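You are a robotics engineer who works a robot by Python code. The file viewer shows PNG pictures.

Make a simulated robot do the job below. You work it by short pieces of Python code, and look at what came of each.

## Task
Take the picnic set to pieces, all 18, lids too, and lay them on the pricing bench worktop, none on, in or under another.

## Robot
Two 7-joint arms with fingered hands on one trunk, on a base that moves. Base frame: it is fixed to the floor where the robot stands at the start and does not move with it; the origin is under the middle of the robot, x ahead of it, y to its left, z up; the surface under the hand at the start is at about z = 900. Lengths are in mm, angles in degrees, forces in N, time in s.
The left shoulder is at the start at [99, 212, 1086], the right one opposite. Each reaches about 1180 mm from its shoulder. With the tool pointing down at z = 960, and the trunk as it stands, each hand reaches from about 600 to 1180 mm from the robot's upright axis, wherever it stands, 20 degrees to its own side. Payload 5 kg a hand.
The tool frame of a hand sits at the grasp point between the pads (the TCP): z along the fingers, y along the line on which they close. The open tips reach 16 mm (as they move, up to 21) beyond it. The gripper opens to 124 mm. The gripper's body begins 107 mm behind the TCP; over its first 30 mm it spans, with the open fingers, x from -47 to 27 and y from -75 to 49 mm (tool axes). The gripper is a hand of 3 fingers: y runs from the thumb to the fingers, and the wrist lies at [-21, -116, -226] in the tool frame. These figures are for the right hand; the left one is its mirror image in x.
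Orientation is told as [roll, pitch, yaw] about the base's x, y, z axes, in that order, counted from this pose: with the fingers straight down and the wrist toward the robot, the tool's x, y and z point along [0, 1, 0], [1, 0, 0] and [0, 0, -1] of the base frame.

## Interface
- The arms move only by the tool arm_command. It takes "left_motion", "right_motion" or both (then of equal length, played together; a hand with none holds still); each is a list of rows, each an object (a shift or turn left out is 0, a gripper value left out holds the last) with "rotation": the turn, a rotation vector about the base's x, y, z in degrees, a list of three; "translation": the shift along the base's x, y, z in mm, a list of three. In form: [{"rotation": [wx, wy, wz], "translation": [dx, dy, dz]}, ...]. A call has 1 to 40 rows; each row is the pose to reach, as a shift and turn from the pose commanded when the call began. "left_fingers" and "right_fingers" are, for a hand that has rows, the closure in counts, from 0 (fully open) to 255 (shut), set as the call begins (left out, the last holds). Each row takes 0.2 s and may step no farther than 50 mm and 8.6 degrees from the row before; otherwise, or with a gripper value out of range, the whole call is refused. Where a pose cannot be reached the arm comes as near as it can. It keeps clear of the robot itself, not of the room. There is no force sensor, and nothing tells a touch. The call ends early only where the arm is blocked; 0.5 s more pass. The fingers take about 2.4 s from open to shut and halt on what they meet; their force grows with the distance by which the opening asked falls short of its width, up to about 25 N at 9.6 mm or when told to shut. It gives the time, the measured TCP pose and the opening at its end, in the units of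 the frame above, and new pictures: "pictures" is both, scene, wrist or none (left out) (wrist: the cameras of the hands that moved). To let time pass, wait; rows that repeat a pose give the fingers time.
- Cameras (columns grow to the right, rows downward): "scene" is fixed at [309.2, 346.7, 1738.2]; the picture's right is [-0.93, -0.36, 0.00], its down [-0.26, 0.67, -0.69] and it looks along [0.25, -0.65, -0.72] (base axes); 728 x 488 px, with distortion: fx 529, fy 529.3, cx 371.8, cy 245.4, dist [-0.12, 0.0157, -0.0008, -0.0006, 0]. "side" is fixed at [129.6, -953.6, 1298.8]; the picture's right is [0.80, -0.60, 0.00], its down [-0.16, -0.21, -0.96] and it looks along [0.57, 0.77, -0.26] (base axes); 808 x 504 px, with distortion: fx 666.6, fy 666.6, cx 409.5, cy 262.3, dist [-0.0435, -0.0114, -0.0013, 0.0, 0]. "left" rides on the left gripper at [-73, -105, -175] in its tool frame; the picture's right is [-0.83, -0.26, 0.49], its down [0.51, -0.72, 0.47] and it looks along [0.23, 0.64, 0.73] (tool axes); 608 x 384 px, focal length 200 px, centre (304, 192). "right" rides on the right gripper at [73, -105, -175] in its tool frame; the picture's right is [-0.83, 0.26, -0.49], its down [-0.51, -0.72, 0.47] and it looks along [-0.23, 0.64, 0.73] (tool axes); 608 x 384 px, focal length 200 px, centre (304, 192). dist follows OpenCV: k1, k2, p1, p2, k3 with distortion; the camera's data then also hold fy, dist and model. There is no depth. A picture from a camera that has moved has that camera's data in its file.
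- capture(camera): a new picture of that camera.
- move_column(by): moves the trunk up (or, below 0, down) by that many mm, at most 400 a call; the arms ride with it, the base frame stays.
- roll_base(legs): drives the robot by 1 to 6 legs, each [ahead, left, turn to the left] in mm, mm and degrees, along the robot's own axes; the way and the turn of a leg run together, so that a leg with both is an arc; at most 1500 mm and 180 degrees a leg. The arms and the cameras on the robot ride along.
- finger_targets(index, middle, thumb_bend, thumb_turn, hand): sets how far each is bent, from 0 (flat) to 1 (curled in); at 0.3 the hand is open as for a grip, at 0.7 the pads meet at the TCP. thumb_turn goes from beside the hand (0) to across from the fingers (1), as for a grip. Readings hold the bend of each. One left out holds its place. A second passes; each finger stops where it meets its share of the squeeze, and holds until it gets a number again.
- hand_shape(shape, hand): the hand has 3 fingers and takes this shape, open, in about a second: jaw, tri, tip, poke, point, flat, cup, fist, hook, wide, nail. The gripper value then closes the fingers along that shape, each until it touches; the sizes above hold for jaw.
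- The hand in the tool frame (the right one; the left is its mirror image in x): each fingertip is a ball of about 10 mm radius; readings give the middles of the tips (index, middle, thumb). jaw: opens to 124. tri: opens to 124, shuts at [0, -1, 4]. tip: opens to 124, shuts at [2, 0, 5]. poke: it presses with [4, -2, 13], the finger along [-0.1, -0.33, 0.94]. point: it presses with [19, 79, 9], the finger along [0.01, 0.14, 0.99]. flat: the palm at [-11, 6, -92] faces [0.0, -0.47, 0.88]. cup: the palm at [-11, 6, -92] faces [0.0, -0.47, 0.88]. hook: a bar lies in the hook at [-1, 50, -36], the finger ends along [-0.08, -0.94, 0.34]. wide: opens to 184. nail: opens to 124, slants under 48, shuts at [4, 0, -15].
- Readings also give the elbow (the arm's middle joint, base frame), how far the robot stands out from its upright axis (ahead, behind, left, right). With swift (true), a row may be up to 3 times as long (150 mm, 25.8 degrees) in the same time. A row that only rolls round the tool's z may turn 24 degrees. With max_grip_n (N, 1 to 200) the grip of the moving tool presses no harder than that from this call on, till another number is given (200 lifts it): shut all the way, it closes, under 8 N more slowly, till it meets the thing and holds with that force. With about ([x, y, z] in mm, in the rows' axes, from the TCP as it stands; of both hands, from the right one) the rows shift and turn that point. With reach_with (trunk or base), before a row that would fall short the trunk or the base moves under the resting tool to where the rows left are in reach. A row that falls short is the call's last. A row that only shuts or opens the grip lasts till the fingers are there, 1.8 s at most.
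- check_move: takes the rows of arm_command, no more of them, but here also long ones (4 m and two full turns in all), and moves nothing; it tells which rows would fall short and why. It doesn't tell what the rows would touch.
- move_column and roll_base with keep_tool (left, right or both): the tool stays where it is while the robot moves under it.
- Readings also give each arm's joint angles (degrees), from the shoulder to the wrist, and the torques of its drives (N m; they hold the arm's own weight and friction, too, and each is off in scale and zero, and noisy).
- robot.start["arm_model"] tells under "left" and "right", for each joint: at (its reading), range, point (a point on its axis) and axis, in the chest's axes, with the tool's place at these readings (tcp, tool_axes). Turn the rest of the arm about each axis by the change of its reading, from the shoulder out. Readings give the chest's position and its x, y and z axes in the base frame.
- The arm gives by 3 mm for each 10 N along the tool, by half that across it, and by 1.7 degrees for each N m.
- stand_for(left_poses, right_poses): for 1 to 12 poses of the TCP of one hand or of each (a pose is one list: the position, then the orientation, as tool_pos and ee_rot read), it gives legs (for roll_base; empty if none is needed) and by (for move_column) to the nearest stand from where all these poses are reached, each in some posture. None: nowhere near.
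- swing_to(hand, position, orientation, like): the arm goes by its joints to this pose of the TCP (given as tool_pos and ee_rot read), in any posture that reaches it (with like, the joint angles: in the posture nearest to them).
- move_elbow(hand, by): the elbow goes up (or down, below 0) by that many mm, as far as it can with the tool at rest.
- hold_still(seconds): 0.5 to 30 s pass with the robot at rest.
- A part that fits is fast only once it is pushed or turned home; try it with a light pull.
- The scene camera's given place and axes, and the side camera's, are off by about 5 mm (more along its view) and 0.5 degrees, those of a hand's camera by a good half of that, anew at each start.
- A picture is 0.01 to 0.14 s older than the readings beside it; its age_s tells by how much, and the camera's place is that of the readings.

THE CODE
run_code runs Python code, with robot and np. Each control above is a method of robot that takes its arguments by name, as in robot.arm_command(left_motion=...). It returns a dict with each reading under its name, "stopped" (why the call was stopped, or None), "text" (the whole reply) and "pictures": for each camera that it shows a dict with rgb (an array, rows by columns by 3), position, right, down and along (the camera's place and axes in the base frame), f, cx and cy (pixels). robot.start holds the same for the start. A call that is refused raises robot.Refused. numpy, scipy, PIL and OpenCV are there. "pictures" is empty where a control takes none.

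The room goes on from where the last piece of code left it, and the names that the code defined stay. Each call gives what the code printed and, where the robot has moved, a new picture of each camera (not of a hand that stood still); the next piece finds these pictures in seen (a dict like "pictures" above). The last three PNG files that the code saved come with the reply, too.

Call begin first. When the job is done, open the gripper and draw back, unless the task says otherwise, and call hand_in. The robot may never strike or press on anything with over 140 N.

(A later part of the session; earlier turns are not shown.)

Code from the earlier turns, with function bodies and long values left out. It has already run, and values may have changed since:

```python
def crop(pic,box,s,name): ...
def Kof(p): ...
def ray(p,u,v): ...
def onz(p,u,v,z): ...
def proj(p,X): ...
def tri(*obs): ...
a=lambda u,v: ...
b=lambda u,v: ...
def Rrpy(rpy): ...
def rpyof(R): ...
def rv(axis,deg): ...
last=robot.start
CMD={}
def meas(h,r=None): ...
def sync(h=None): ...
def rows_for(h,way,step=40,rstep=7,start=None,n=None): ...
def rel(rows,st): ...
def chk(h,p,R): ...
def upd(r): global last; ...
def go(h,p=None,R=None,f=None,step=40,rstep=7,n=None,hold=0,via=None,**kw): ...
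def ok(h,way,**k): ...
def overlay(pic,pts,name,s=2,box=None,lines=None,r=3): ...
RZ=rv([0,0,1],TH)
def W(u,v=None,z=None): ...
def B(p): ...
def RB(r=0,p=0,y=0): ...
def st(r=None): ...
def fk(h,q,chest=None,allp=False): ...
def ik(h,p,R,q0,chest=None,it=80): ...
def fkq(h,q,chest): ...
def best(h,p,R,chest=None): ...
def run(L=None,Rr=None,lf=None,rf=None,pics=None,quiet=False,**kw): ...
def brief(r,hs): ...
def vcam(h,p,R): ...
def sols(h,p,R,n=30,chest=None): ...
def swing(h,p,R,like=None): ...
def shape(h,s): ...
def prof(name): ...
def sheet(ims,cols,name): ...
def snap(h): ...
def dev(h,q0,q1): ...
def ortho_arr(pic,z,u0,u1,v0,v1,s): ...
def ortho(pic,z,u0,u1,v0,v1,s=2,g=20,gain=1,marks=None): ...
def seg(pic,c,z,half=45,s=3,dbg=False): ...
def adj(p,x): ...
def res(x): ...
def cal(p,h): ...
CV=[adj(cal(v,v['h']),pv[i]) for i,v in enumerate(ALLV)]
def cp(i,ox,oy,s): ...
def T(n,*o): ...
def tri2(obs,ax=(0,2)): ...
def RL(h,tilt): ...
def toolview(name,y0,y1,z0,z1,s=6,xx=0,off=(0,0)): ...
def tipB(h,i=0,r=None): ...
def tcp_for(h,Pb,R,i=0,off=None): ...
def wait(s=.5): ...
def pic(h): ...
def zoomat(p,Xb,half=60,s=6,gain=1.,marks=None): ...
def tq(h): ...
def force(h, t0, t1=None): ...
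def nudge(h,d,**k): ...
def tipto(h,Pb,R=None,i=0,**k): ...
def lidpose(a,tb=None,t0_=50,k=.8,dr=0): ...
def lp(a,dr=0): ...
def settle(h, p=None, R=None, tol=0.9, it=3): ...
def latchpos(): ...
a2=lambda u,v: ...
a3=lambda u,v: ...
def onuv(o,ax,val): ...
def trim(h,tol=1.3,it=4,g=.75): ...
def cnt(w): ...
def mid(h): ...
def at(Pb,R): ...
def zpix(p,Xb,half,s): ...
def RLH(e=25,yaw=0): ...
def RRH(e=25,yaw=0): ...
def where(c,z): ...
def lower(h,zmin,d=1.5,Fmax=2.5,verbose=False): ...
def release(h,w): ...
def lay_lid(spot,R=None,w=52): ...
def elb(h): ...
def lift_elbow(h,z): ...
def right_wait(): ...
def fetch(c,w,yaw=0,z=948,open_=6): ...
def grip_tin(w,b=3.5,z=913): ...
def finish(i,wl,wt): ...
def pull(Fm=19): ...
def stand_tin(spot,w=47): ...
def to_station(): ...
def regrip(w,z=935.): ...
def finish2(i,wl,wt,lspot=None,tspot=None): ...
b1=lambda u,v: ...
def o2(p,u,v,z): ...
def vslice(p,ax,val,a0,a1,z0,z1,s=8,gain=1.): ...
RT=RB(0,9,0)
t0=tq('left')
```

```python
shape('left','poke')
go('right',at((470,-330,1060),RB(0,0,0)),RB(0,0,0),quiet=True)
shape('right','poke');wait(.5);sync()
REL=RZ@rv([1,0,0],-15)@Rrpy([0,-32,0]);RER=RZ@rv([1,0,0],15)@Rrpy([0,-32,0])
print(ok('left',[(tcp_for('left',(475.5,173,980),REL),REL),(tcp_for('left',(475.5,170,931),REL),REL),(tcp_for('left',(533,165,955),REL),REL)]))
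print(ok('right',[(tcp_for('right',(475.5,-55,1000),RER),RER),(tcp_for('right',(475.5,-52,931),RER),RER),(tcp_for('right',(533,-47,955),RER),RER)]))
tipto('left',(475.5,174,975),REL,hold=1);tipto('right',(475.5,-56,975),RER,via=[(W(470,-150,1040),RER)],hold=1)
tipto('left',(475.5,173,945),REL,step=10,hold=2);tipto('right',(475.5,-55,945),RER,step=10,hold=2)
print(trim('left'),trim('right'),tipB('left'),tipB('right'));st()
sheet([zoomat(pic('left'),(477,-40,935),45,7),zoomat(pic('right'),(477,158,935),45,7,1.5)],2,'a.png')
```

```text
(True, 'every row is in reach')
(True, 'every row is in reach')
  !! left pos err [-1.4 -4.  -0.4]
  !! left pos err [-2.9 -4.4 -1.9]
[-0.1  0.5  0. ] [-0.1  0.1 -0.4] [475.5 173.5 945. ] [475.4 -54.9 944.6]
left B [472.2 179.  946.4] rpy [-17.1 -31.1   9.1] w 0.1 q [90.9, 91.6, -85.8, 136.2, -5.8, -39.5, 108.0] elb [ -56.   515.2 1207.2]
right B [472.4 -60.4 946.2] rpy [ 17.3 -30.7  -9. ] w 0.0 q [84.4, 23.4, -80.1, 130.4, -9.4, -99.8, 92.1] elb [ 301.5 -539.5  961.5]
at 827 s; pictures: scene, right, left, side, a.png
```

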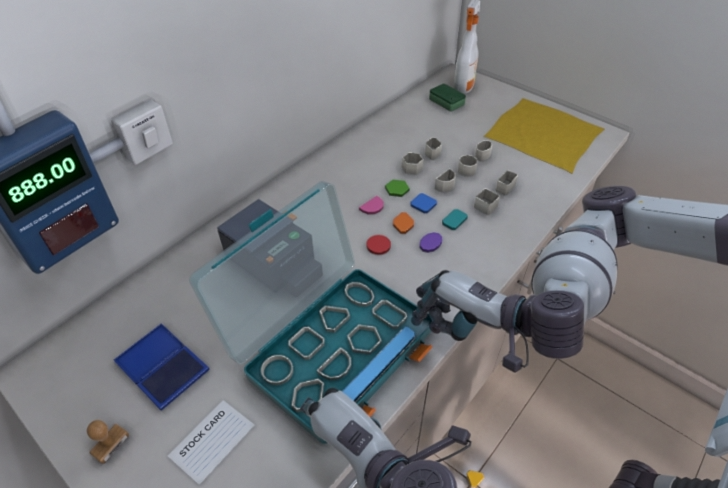

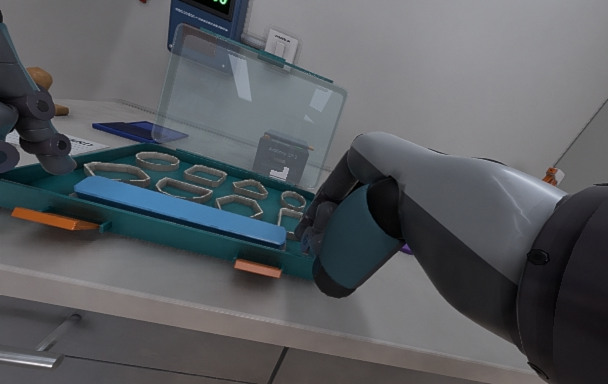

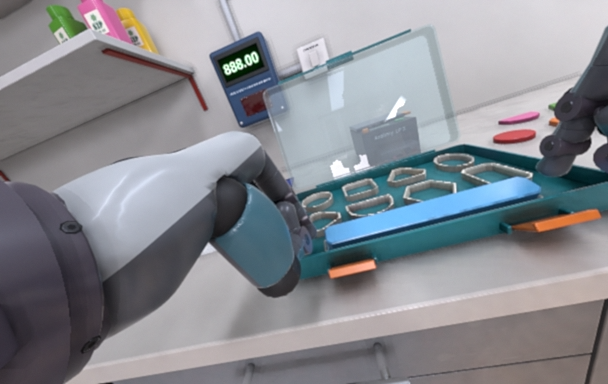

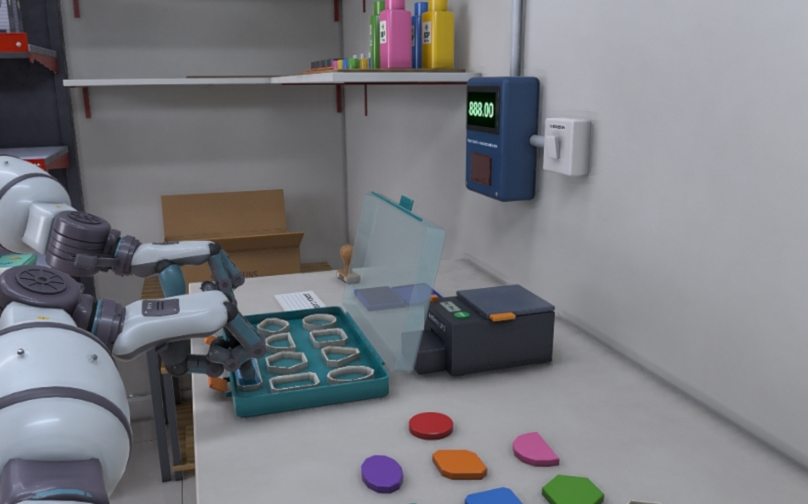

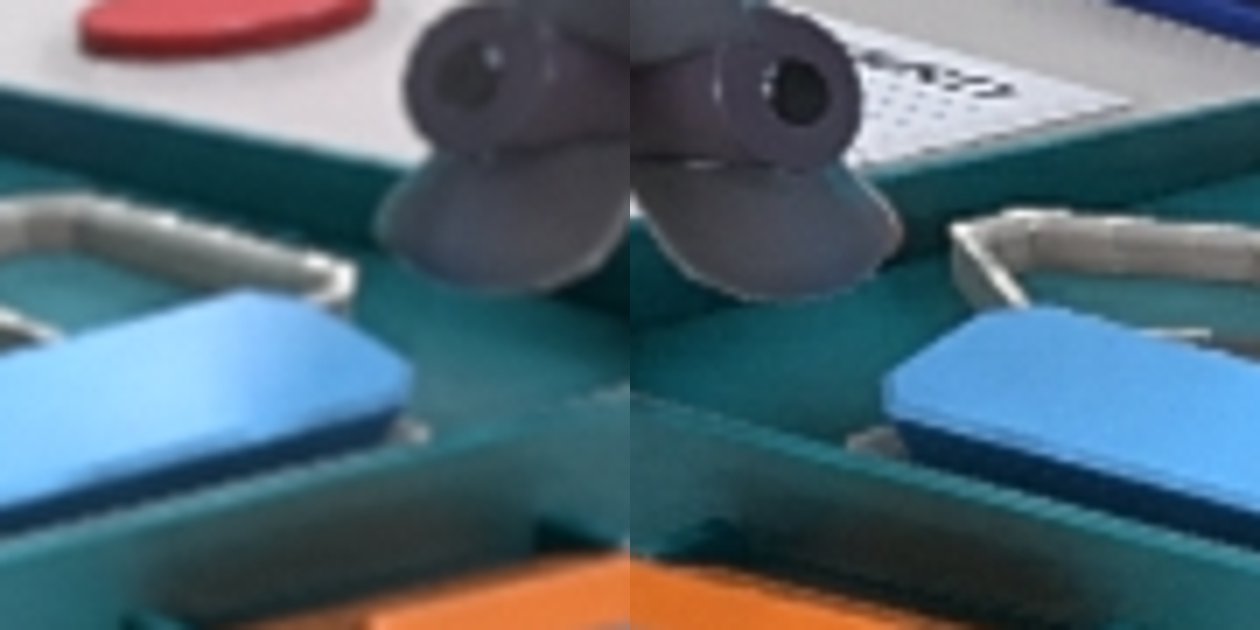

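```python
lift_elbow('right',1110);st()
def both(dl,dr=None,n=1,hold=0):
    dr=dl if dr is None else dr
    L=rows_for('left',[(CMD['left'][0]+W(dl),None)],n=n);Rr=rows_for('right',[(CMD['right'][0]+W(dr),None)],n=n)
    return run(L=L+[L[-1]]*hold,Rr=Rr+[Rr[-1]]*hold,quiet=True)
tipto('left',(475.5,172,931.8),REL,step=6,hold=2);tipto('right',(475.5,-54,931.8),RER,step=6,hold=2)
print(trim('left',tol=1),trim('right',tol=1),tipB('left'),tipB('right'))
tl,tr=tq('left'),tq('right')
for i in range(8):
    s_=2.5 if i<2 else 1.5
    both((0,-s_,0),(0,s_,0),hold=1);Fl,Fr=force('left',tl),force('right',tr)
    print(tipB('left'),tipB('right'),round(tipB('left')[1]-tipB('right')[1],1),Fl,Fr)
    if Fl[1]-Fr[1]>13:break
sheet([zoomat(pic('left'),(477,-40,935),45,7),zoomat(pic('right'),(477,158,935),45,7,1.5)],2,'a.png')
```

```text
left B [472.3 178.9 946.4] rpy [-17.1 -31.    9.1] w 0.1 q [90.9, 91.6, -85.8, 136.2, -5.9, -39.5, 108.1] elb [ -56.   515.2 1207.2]
right B [472.5 -60.3 946. ] rpy [ 17.3 -30.8  -8.9] w 0.0 q [104.9, 23.5, -99.0, 130.3, 2.0, -101.1, 112.7] elb [ 363.  -545.1 1095.1]
[-0.2  0.7  0.5] [1.3 1.1 0.1] [476.6 172.5 931.5] [476.8 -52.9 931.9]
[476.1 170.6 931.1] [475.2 -50.7 931.7] 221.2 [-1.   0.7  0.1] [-0.2 -0.2  0.1]
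[476.1 167.2 930.8] [476.1 -48.9 933.1] 216.1 [-1.4  1.4  0.3] [-1.5 -1.6  1. ]
[478.7 168.3 931.6] [475.3 -46.8 931.3] 215.1 [ 2.8  3.5 -1.2] [-0.9 -5.7  1.6]
[477.7 167.5 931.4] [475.  -46.2 931.8] 213.7 [-0.3  7.  -1.7] [-0.2 -9.5  0.6]
at 839 s; pictures: scene, right, left, side, a.png
```

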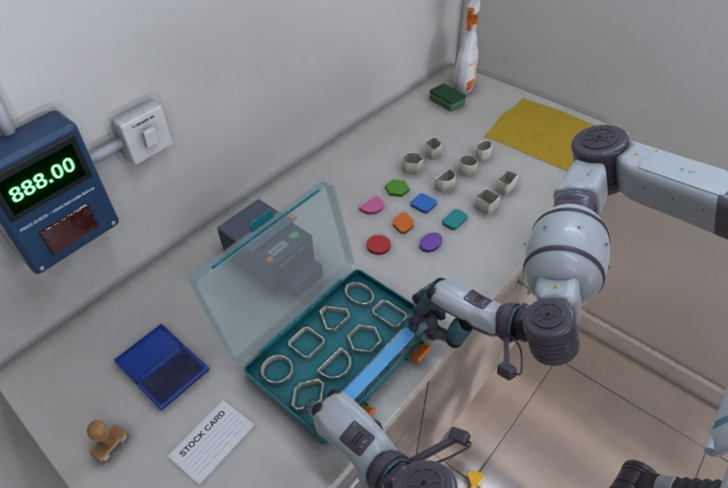

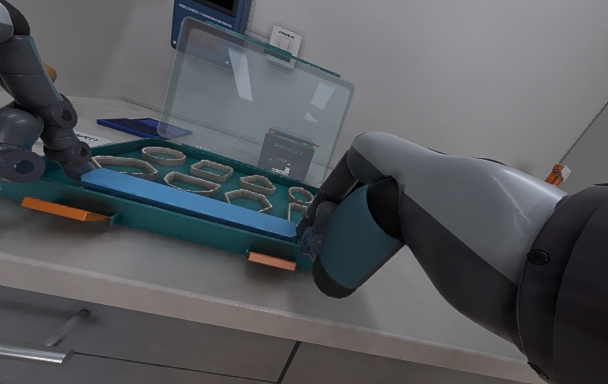

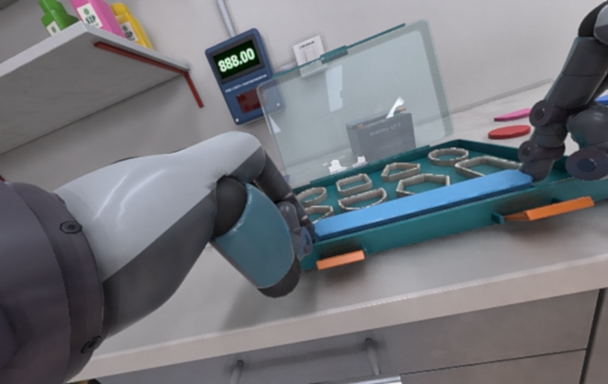

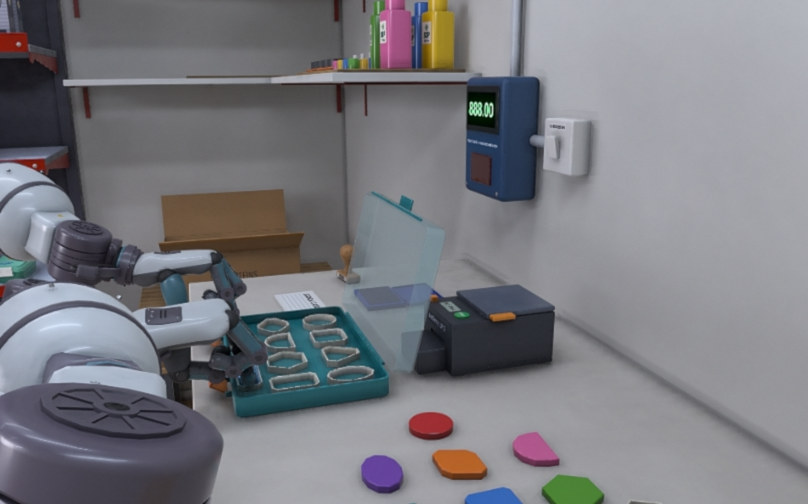

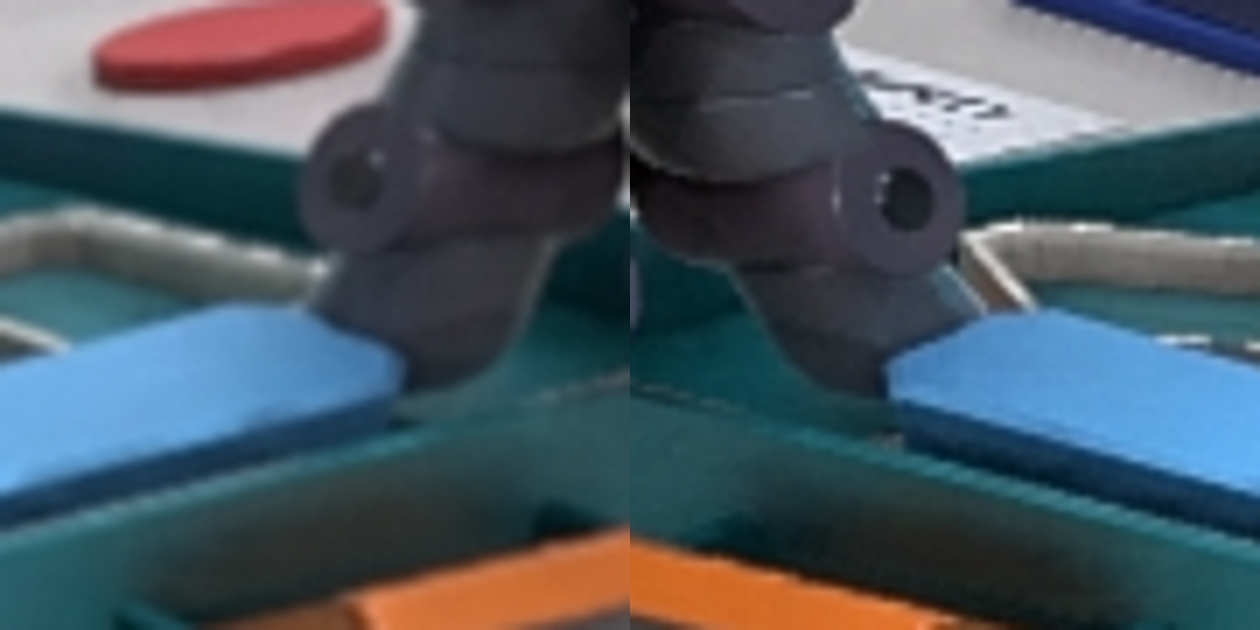

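```python
both((0,-.7,0),(0,.7,0))
both((0,0,20),n=6,hold=1);print(tipB('left'),tipB('right'),force('left',tl),force('right',tr))
```

```text
!! left pos err [ 1.7  4.8 -0.3]
[477.5 168.2 950.3] [465.  -44.2 952.2] [-2.6 14.   0.3] [ -3.8 -15.    0.7]
at 842 s; pictures: scene, right, left, side
```

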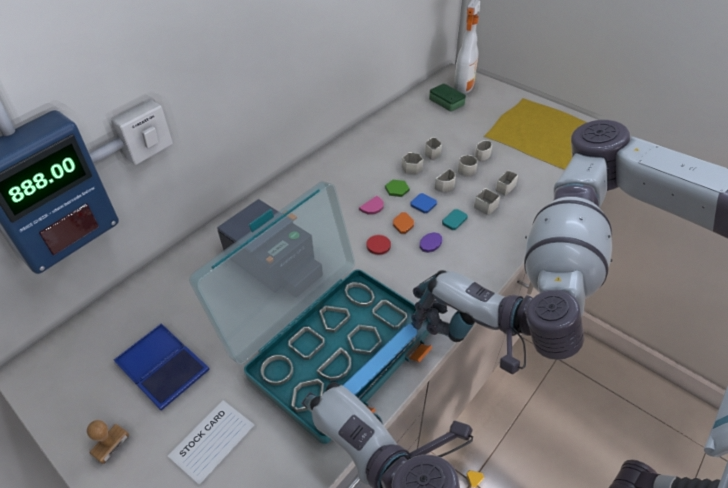

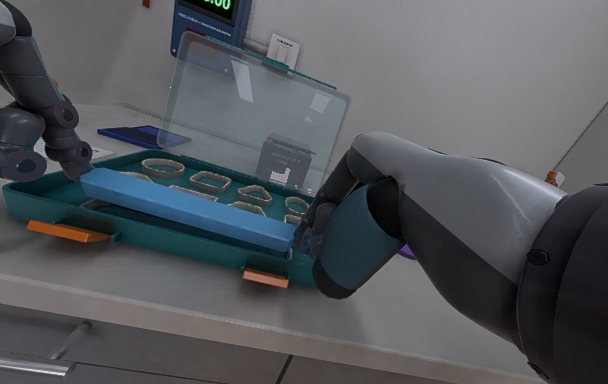

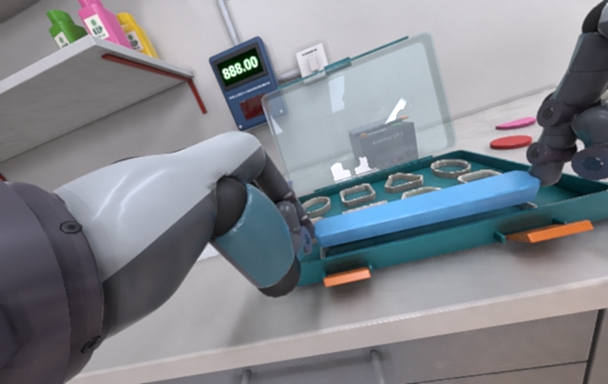

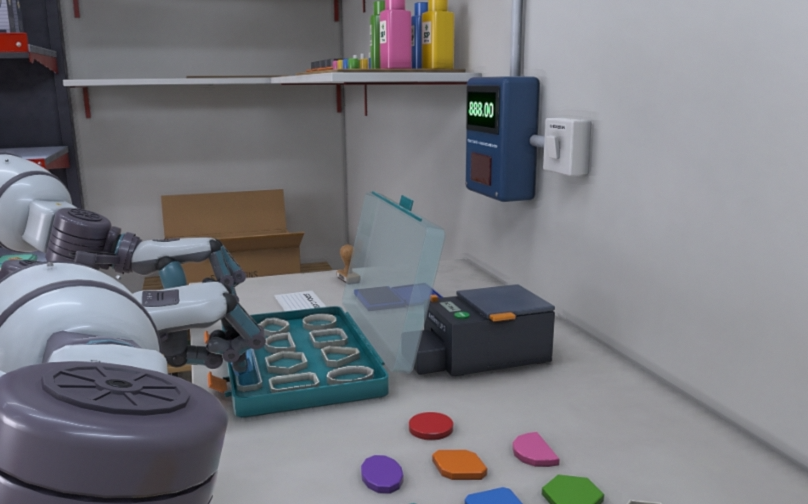

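```python
both((54,.3,0),(64,-.3,0),n=8,hold=1);print(tipB('left'),tipB('right'),force('left',tl),force('right',tr))
ims=[zoomat(pic('side'),(533,59,940),55,6)]
both((0,0,-8),n=3)
tl2,tr2=tq('left'),tq('right')
for i in range(6):
    both((0,0,-1.5));Fl,Fr=force('left',tl2),force('right',tr2);print(tipB('left'),tipB('right'),Fl,Fr)
    if Fl[2]+Fr[2]>3.5:break
ims+=[zoomat(pic('side'),(533,59,940),55,6)];sheet(ims,2,'a.png')
```

```text
!! left pos err [ 0.9  4.2 -0.5]
[529.  167.2 951.4] [528.3 -46.9 950. ] [-8.  12.3 -1.4] [ -3.7 -11.4  -1.3]
  !! left pos err [ 2.2  3.5 -0.2]
[520.4 166.  940.9] [533.6 -46.4 941.4] [ 0.1 -2.8 -1.2] [ 0.9  2.8 -0.1]
  !! left pos err [0.2 4.  0.9]
[522.4 166.3 941.4] [533.3 -47.4 942.7] [-0.2 -2.6  0.8] [1.7 2.5 0.3]
[523.7 165.4 939.8] [531.3 -46.5 940.9] [ 1.3 -3.4  1.7] [-0.3  2.1  2.7]
at 848 s; pictures: scene, right, left, side, a.png
```

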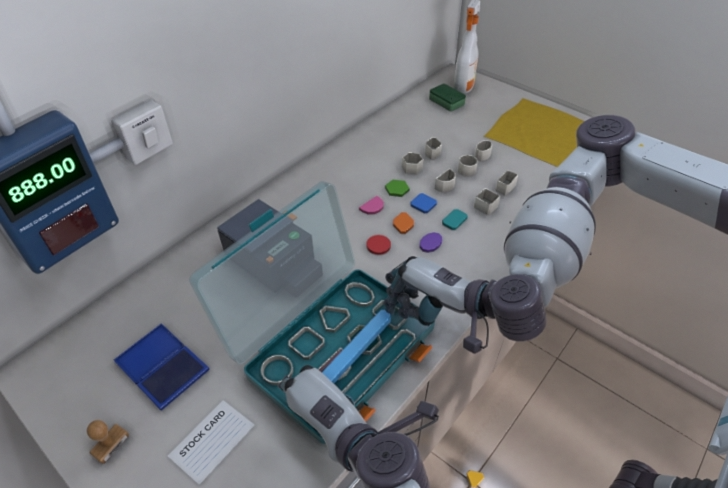

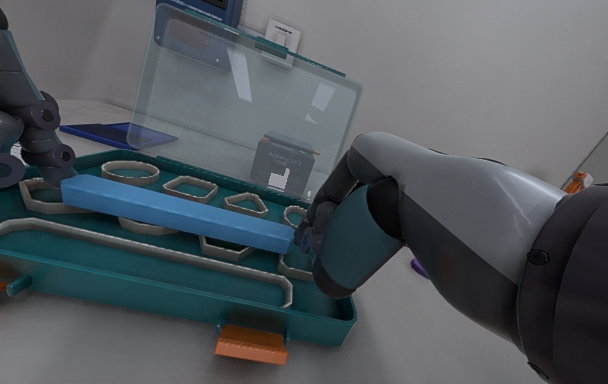

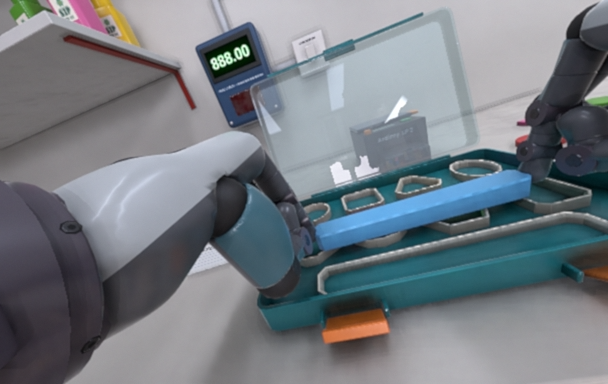

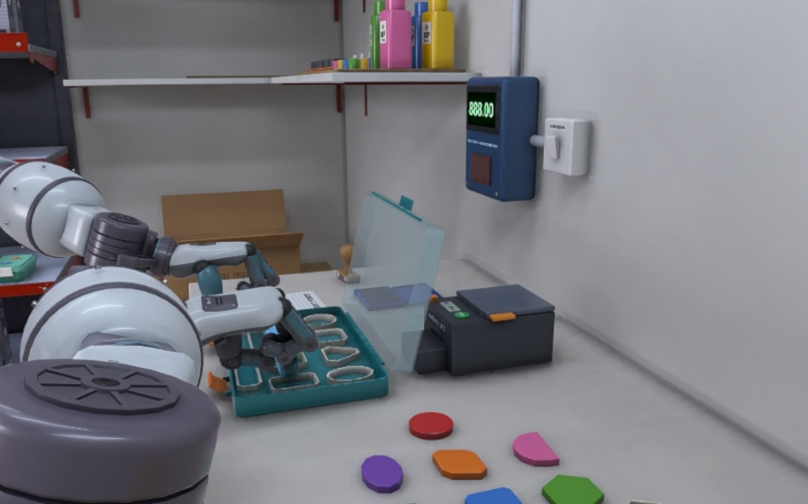

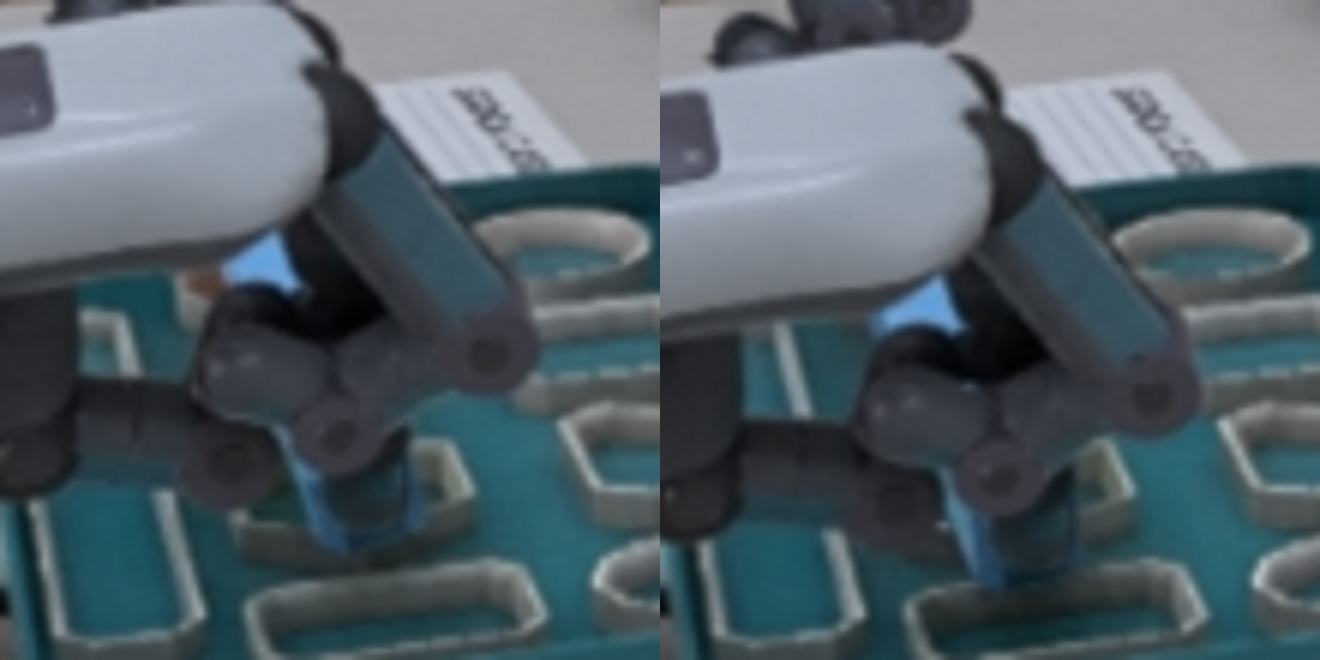

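```python
for i in range(3):
    both((0,0,-1.5));Fl,Fr=force('left',tl2),force('right',tr2);print(tipB('left'),tipB('right'),Fl,Fr)
    if Fl[2]+Fr[2]>7:break
both((0,5,0),(0,-5,0),n=5);both((0,8,3),(0,-8,3),n=3);both((0,10,55),(0,-10,55),n=3,hold=1)
sync();shape('left','tip');shape('right','tip')
go('right',W(480,-230,1050),RB(0,0,30),f=cnt(40))
go('left',W(500,190,1040),RB(0,0,0),f=cnt(40),hold=2);wait(.6);sync()
pl,pr=pic('left'),pic('right')
sheet([ortho(pl,940,480,580,-70,190,4,g=10),ortho(pr,940,480,580,-70,190,4,g=10,gain=1.4)],1,'a.png')
zoomat(pic('side'),(533,59,935),50,8).save('b.png')
```

```text
!! left pos err [1.5 4.  1.4]
[527.2 168.2 939.4] [530.4 -46.8 938.5] [ 1.5 -4.5  0.6] [2.7 5.6 3.2]
  !! left pos err [1.5 4.3 2.6]
  !! right pos err [-0.4 -3.5  2.4]
[524.1 166.9 938.6] [529.1 -48.1 937.7] [ 2.5 -3.3  5.3] [1.9 5.3 4.9]
right B[ 479.1 -229.7 1052.4] [ 0.   0.  30.2] w=41.7 |  t 857.2 
left B[ 501.2  190.3 1038.3] [-0.1  0.  -0.2] w=39.8 |  t 859.3
at 860 s; pictures: scene, right, left, side, a.png, b.png
```

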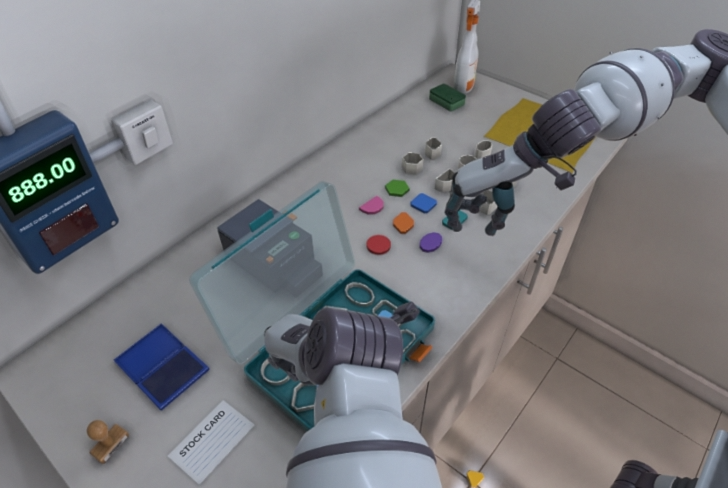

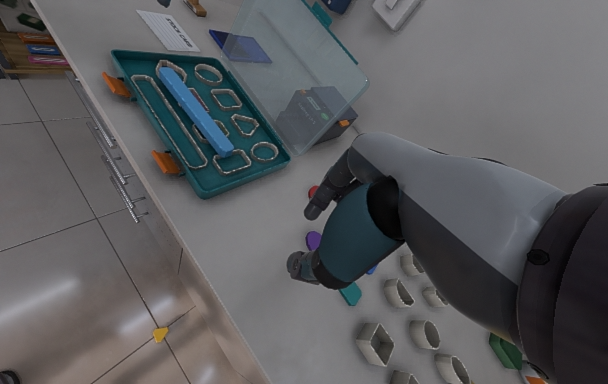

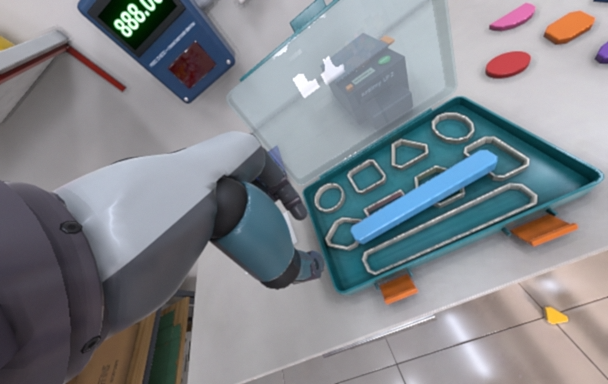

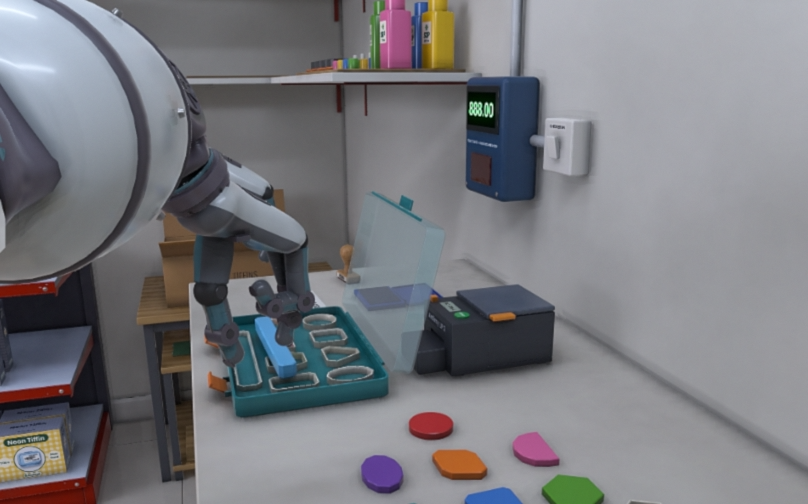

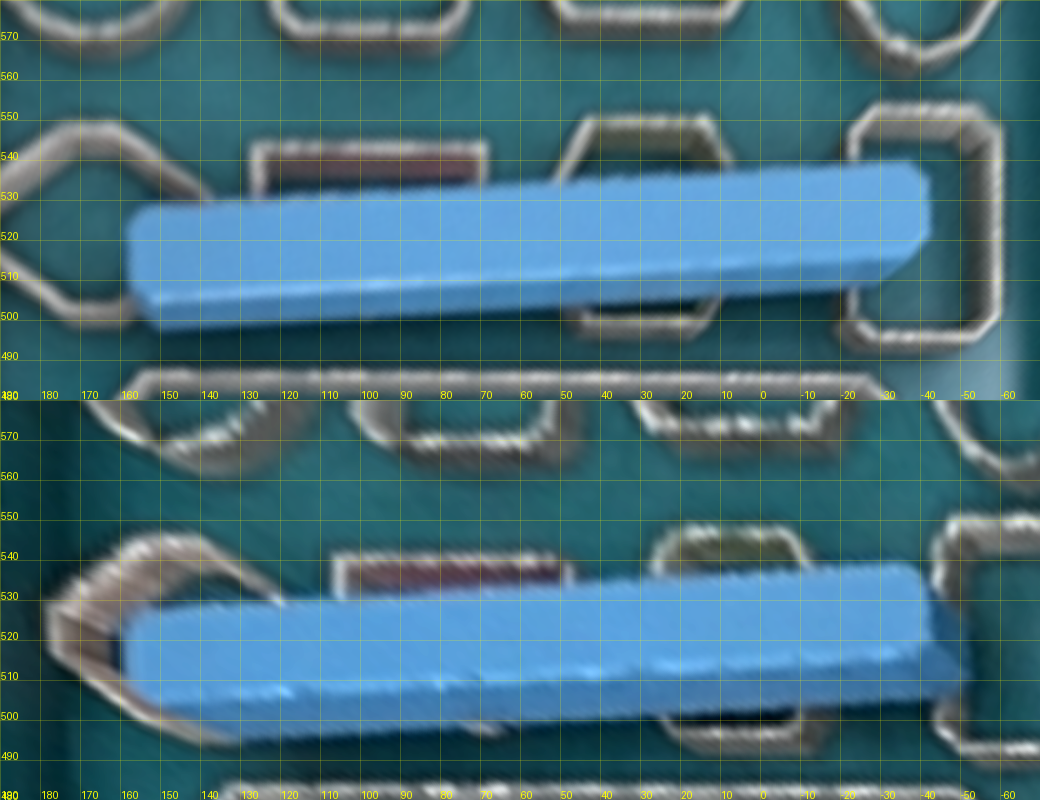

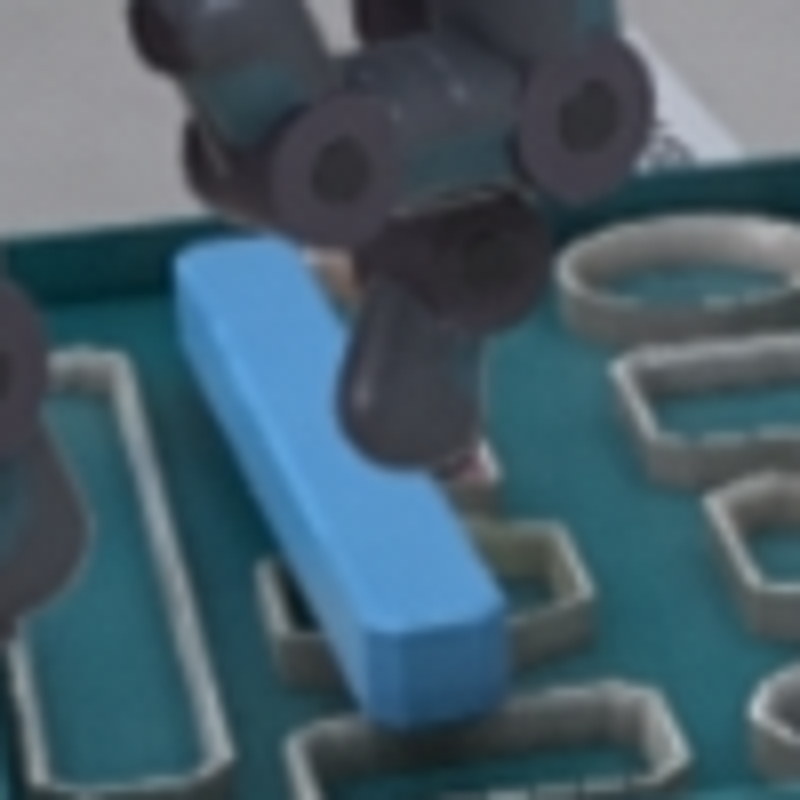

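```python
go('right',W(470,-480,1080),RB(0,0,10),quiet=True)
RY=RB(0,0,3.4)
go('left',at((522,58.5,965),RY),RY,f=cnt(33),via=[(at((522,58.5,1010),RY),RY)],step=25,hold=2);print(trim('left'))
t0=tq('left');go('left',at((522,58.5,933.5),RY),RY,step=6,hold=2);print(trim('left',it=2),force('left',t0),tipB('left',0),tipB('left',2))
go('left',f=255,max_grip_n=16,hold=4);print(tipB('left',0),tipB('left',2))
nudge('left',(0,0,15),n=5,hold=3);print(last['left_width'])
ims=[zoomat(pic('side'),(522,59,945),50,6)]
wait(2);print(last['left_width'])
nudge('left',(0,0,30),n=5,hold=1);print(last['left_width'])
ims+=[zoomat(pic('side'),(522,59,975),50,6)];sheet(ims,2,'a.png')
```

```text
left B[522.1  57.7 968.6] [-0.4  0.1  3.4] w=33.6 |  t 863.9 
[-0.6 -0.9 -0.6]
left B[520.8  59.6 937.9] [-0.4  0.1  3.4] w=33.6 |  t 865.6 
[ 0.4 -0.4 -0.7] [ 1.  -0.6 -1.4] [549.4  57.4 932.3] [496.6  56.4 933.1]
left B[523.   58.5 936.9] [ 0.4 -0.1  3.4] w=18.8 |  t 868.5 
[544.1  57.3 932. ] [506.3  58.1 933.7]
19.8
19.8
20.7
at 874 s; pictures: scene, right, left, side, a.png
```

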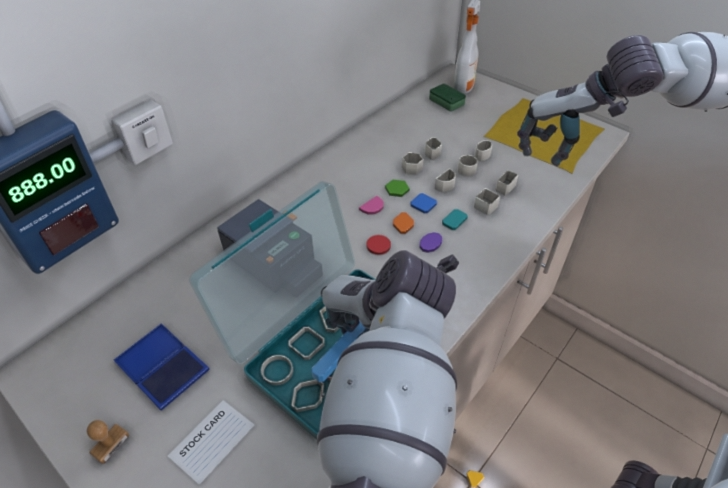

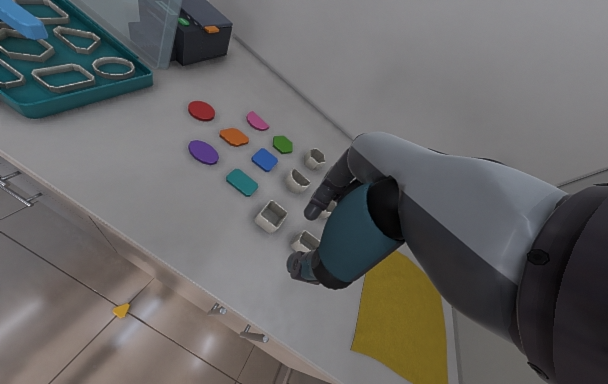

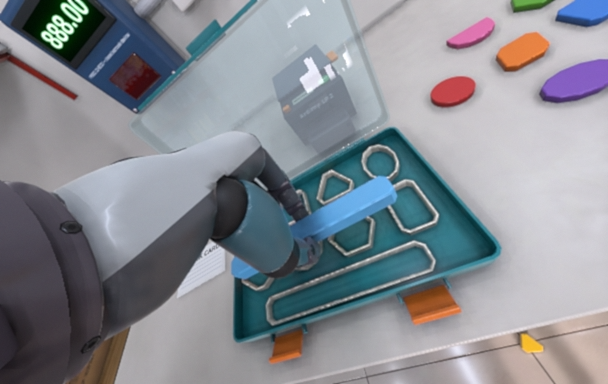

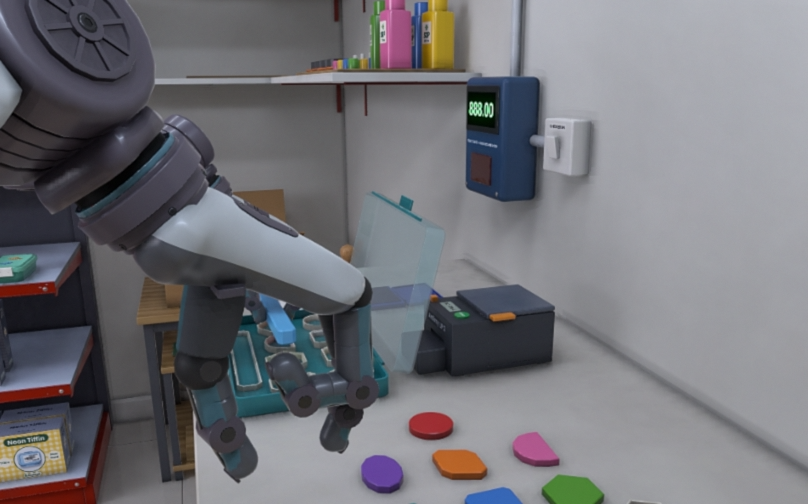

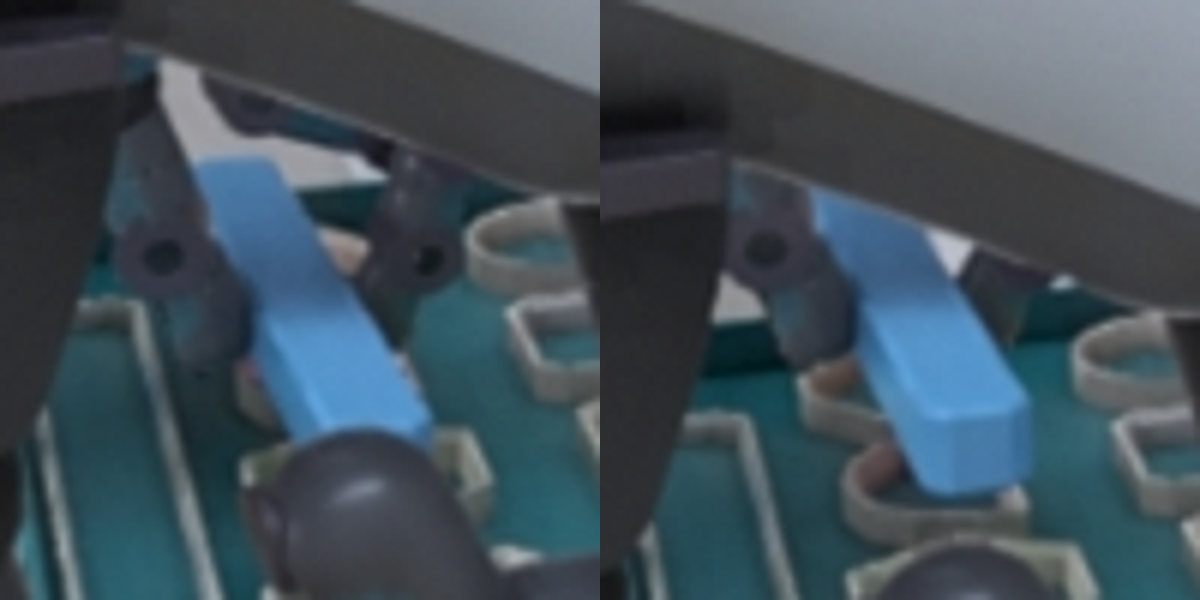

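```python
print('left front corner',B(onz(CV[4],245,24,901)),B(onz(CV[9],322,367,901)))
Rv2=RB(0,-58,0)
print(ok('right',[(W(500,-230,1040),RB(0,-30,0)),(W(545,-200,975),Rv2)]))
go('left',at((530,10,1030),RY),RY,step=20);print(last['left_width'])
go('right',W(545,-200,975),Rv2,f=230,via=[(W(500,-230,1040),RB(0,-30,0))],step=30,hold=2);st()
pr=pic('right');zoomat(pr,(530,0,1025),110,5,2.).save('a.png')
```

```text
left front corner [398.3 528.8 901. ] [406.8 472.9 901. ]
(True, 'every row is in reach')
left B[ 531.8   10.5 1034.7] [ 0.4 -0.1  3.4] w=20.8 |  t 875.0 
20.8
right B[ 546.2 -201.1  976.3] [  0.1 -57.9  -0.3] w=11.1 |  t 878.2 
left B [ 529.7    9.7 1034.2] rpy [ 0.4 -0.1  3.4] w 20.7 q [111.1, 55.9, -77.1, 124.4, 55.6, -85.7, 69.9] elb [ 216.5  413.  1193.7]
right B [ 546.2 -201.1  976.3] rpy [  0.1 -57.9  -0.3] w 11.1 q [104.1, 37.3, -109.0, 128.5, -29.8, -97.6, 103.2] elb [ 311.2 -651.3 1118.5]
at 878 s; pictures: scene, right, left, side, a.png
```

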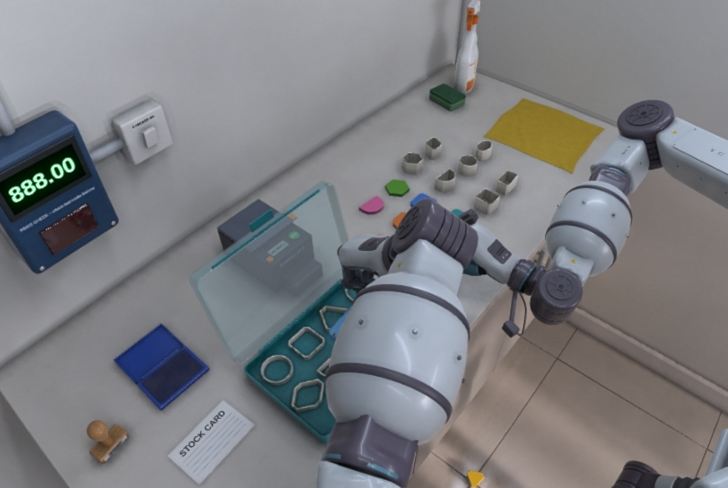

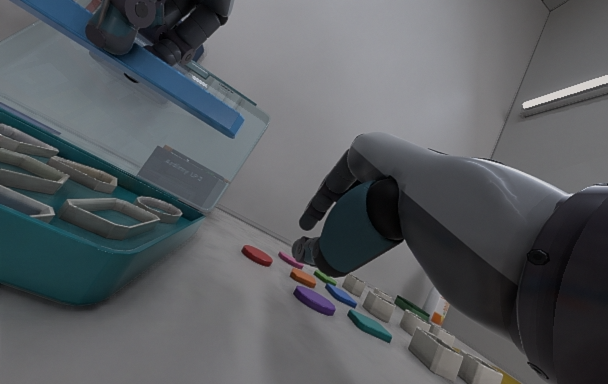

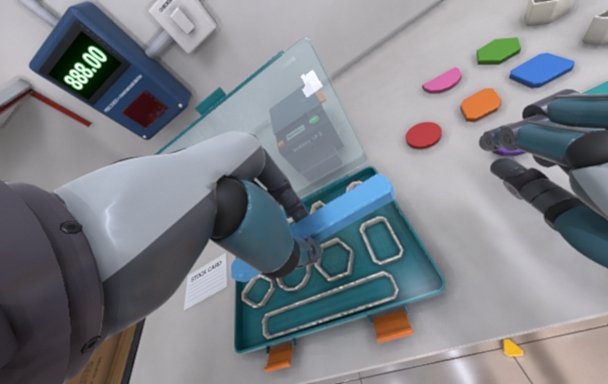

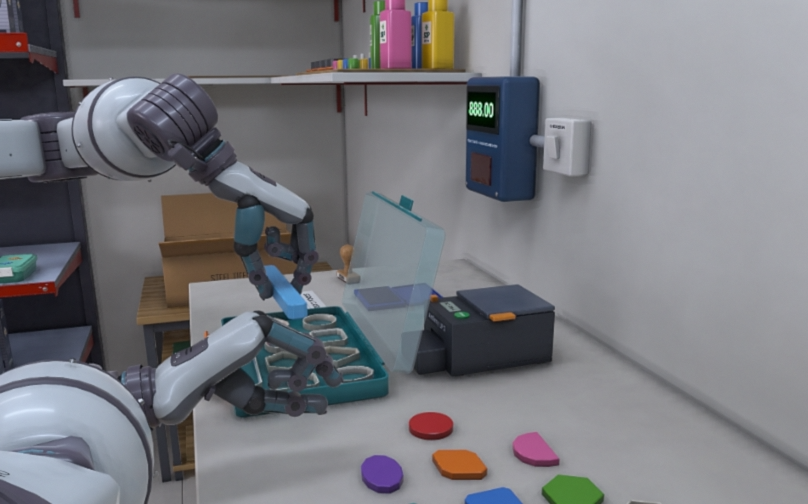

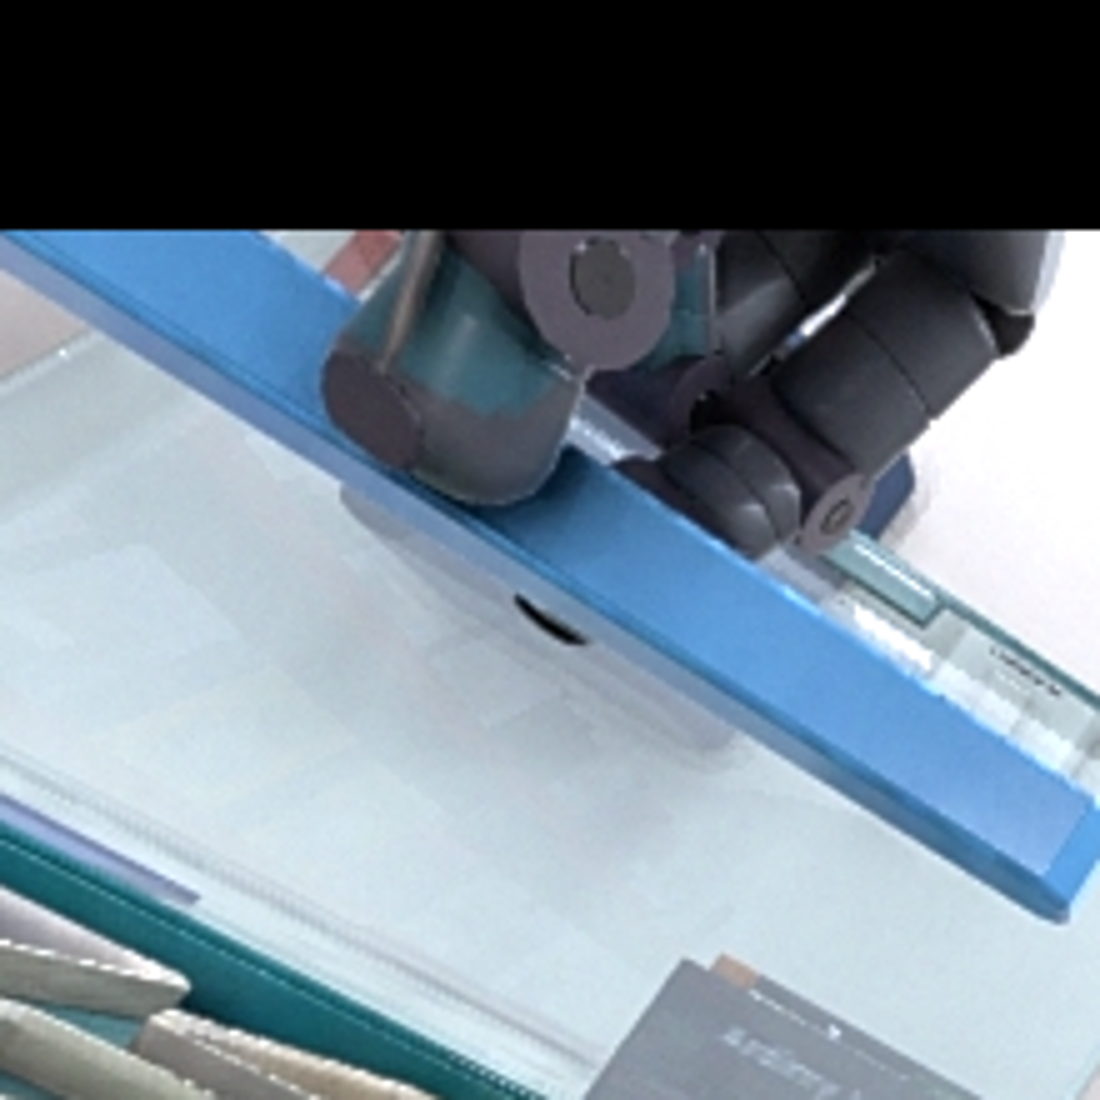

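```python
go('right',W(470,-330,1070),RB(0,0,0),via=[(W(500,-230,1040),RB(0,-30,0))],quiet=True)
print(ok('left',[(at((510,200,985),RY),RY),(at((495,340,975),RY),RY),(at((495,340,912),RY),RY)]))
go('left',at((520,120,975),RY),RY,step=20);pl=pic('left')
ortho(seen['left'] if False else CV[9],901,380,700,180,560,2.5,g=20).save('a.png')
ortho(robot.start['pictures']['side'],901,380,700,180,560,2.5,g=20).save('b.png')
```

```text
(True, 'every row is in reach')
left B[519.3 121.1 978.1] [ 0.3 -0.1  3.2] w=20.8 |  t 882.2
at 882 s; pictures: scene, right, left, side, a.png, b.png
```

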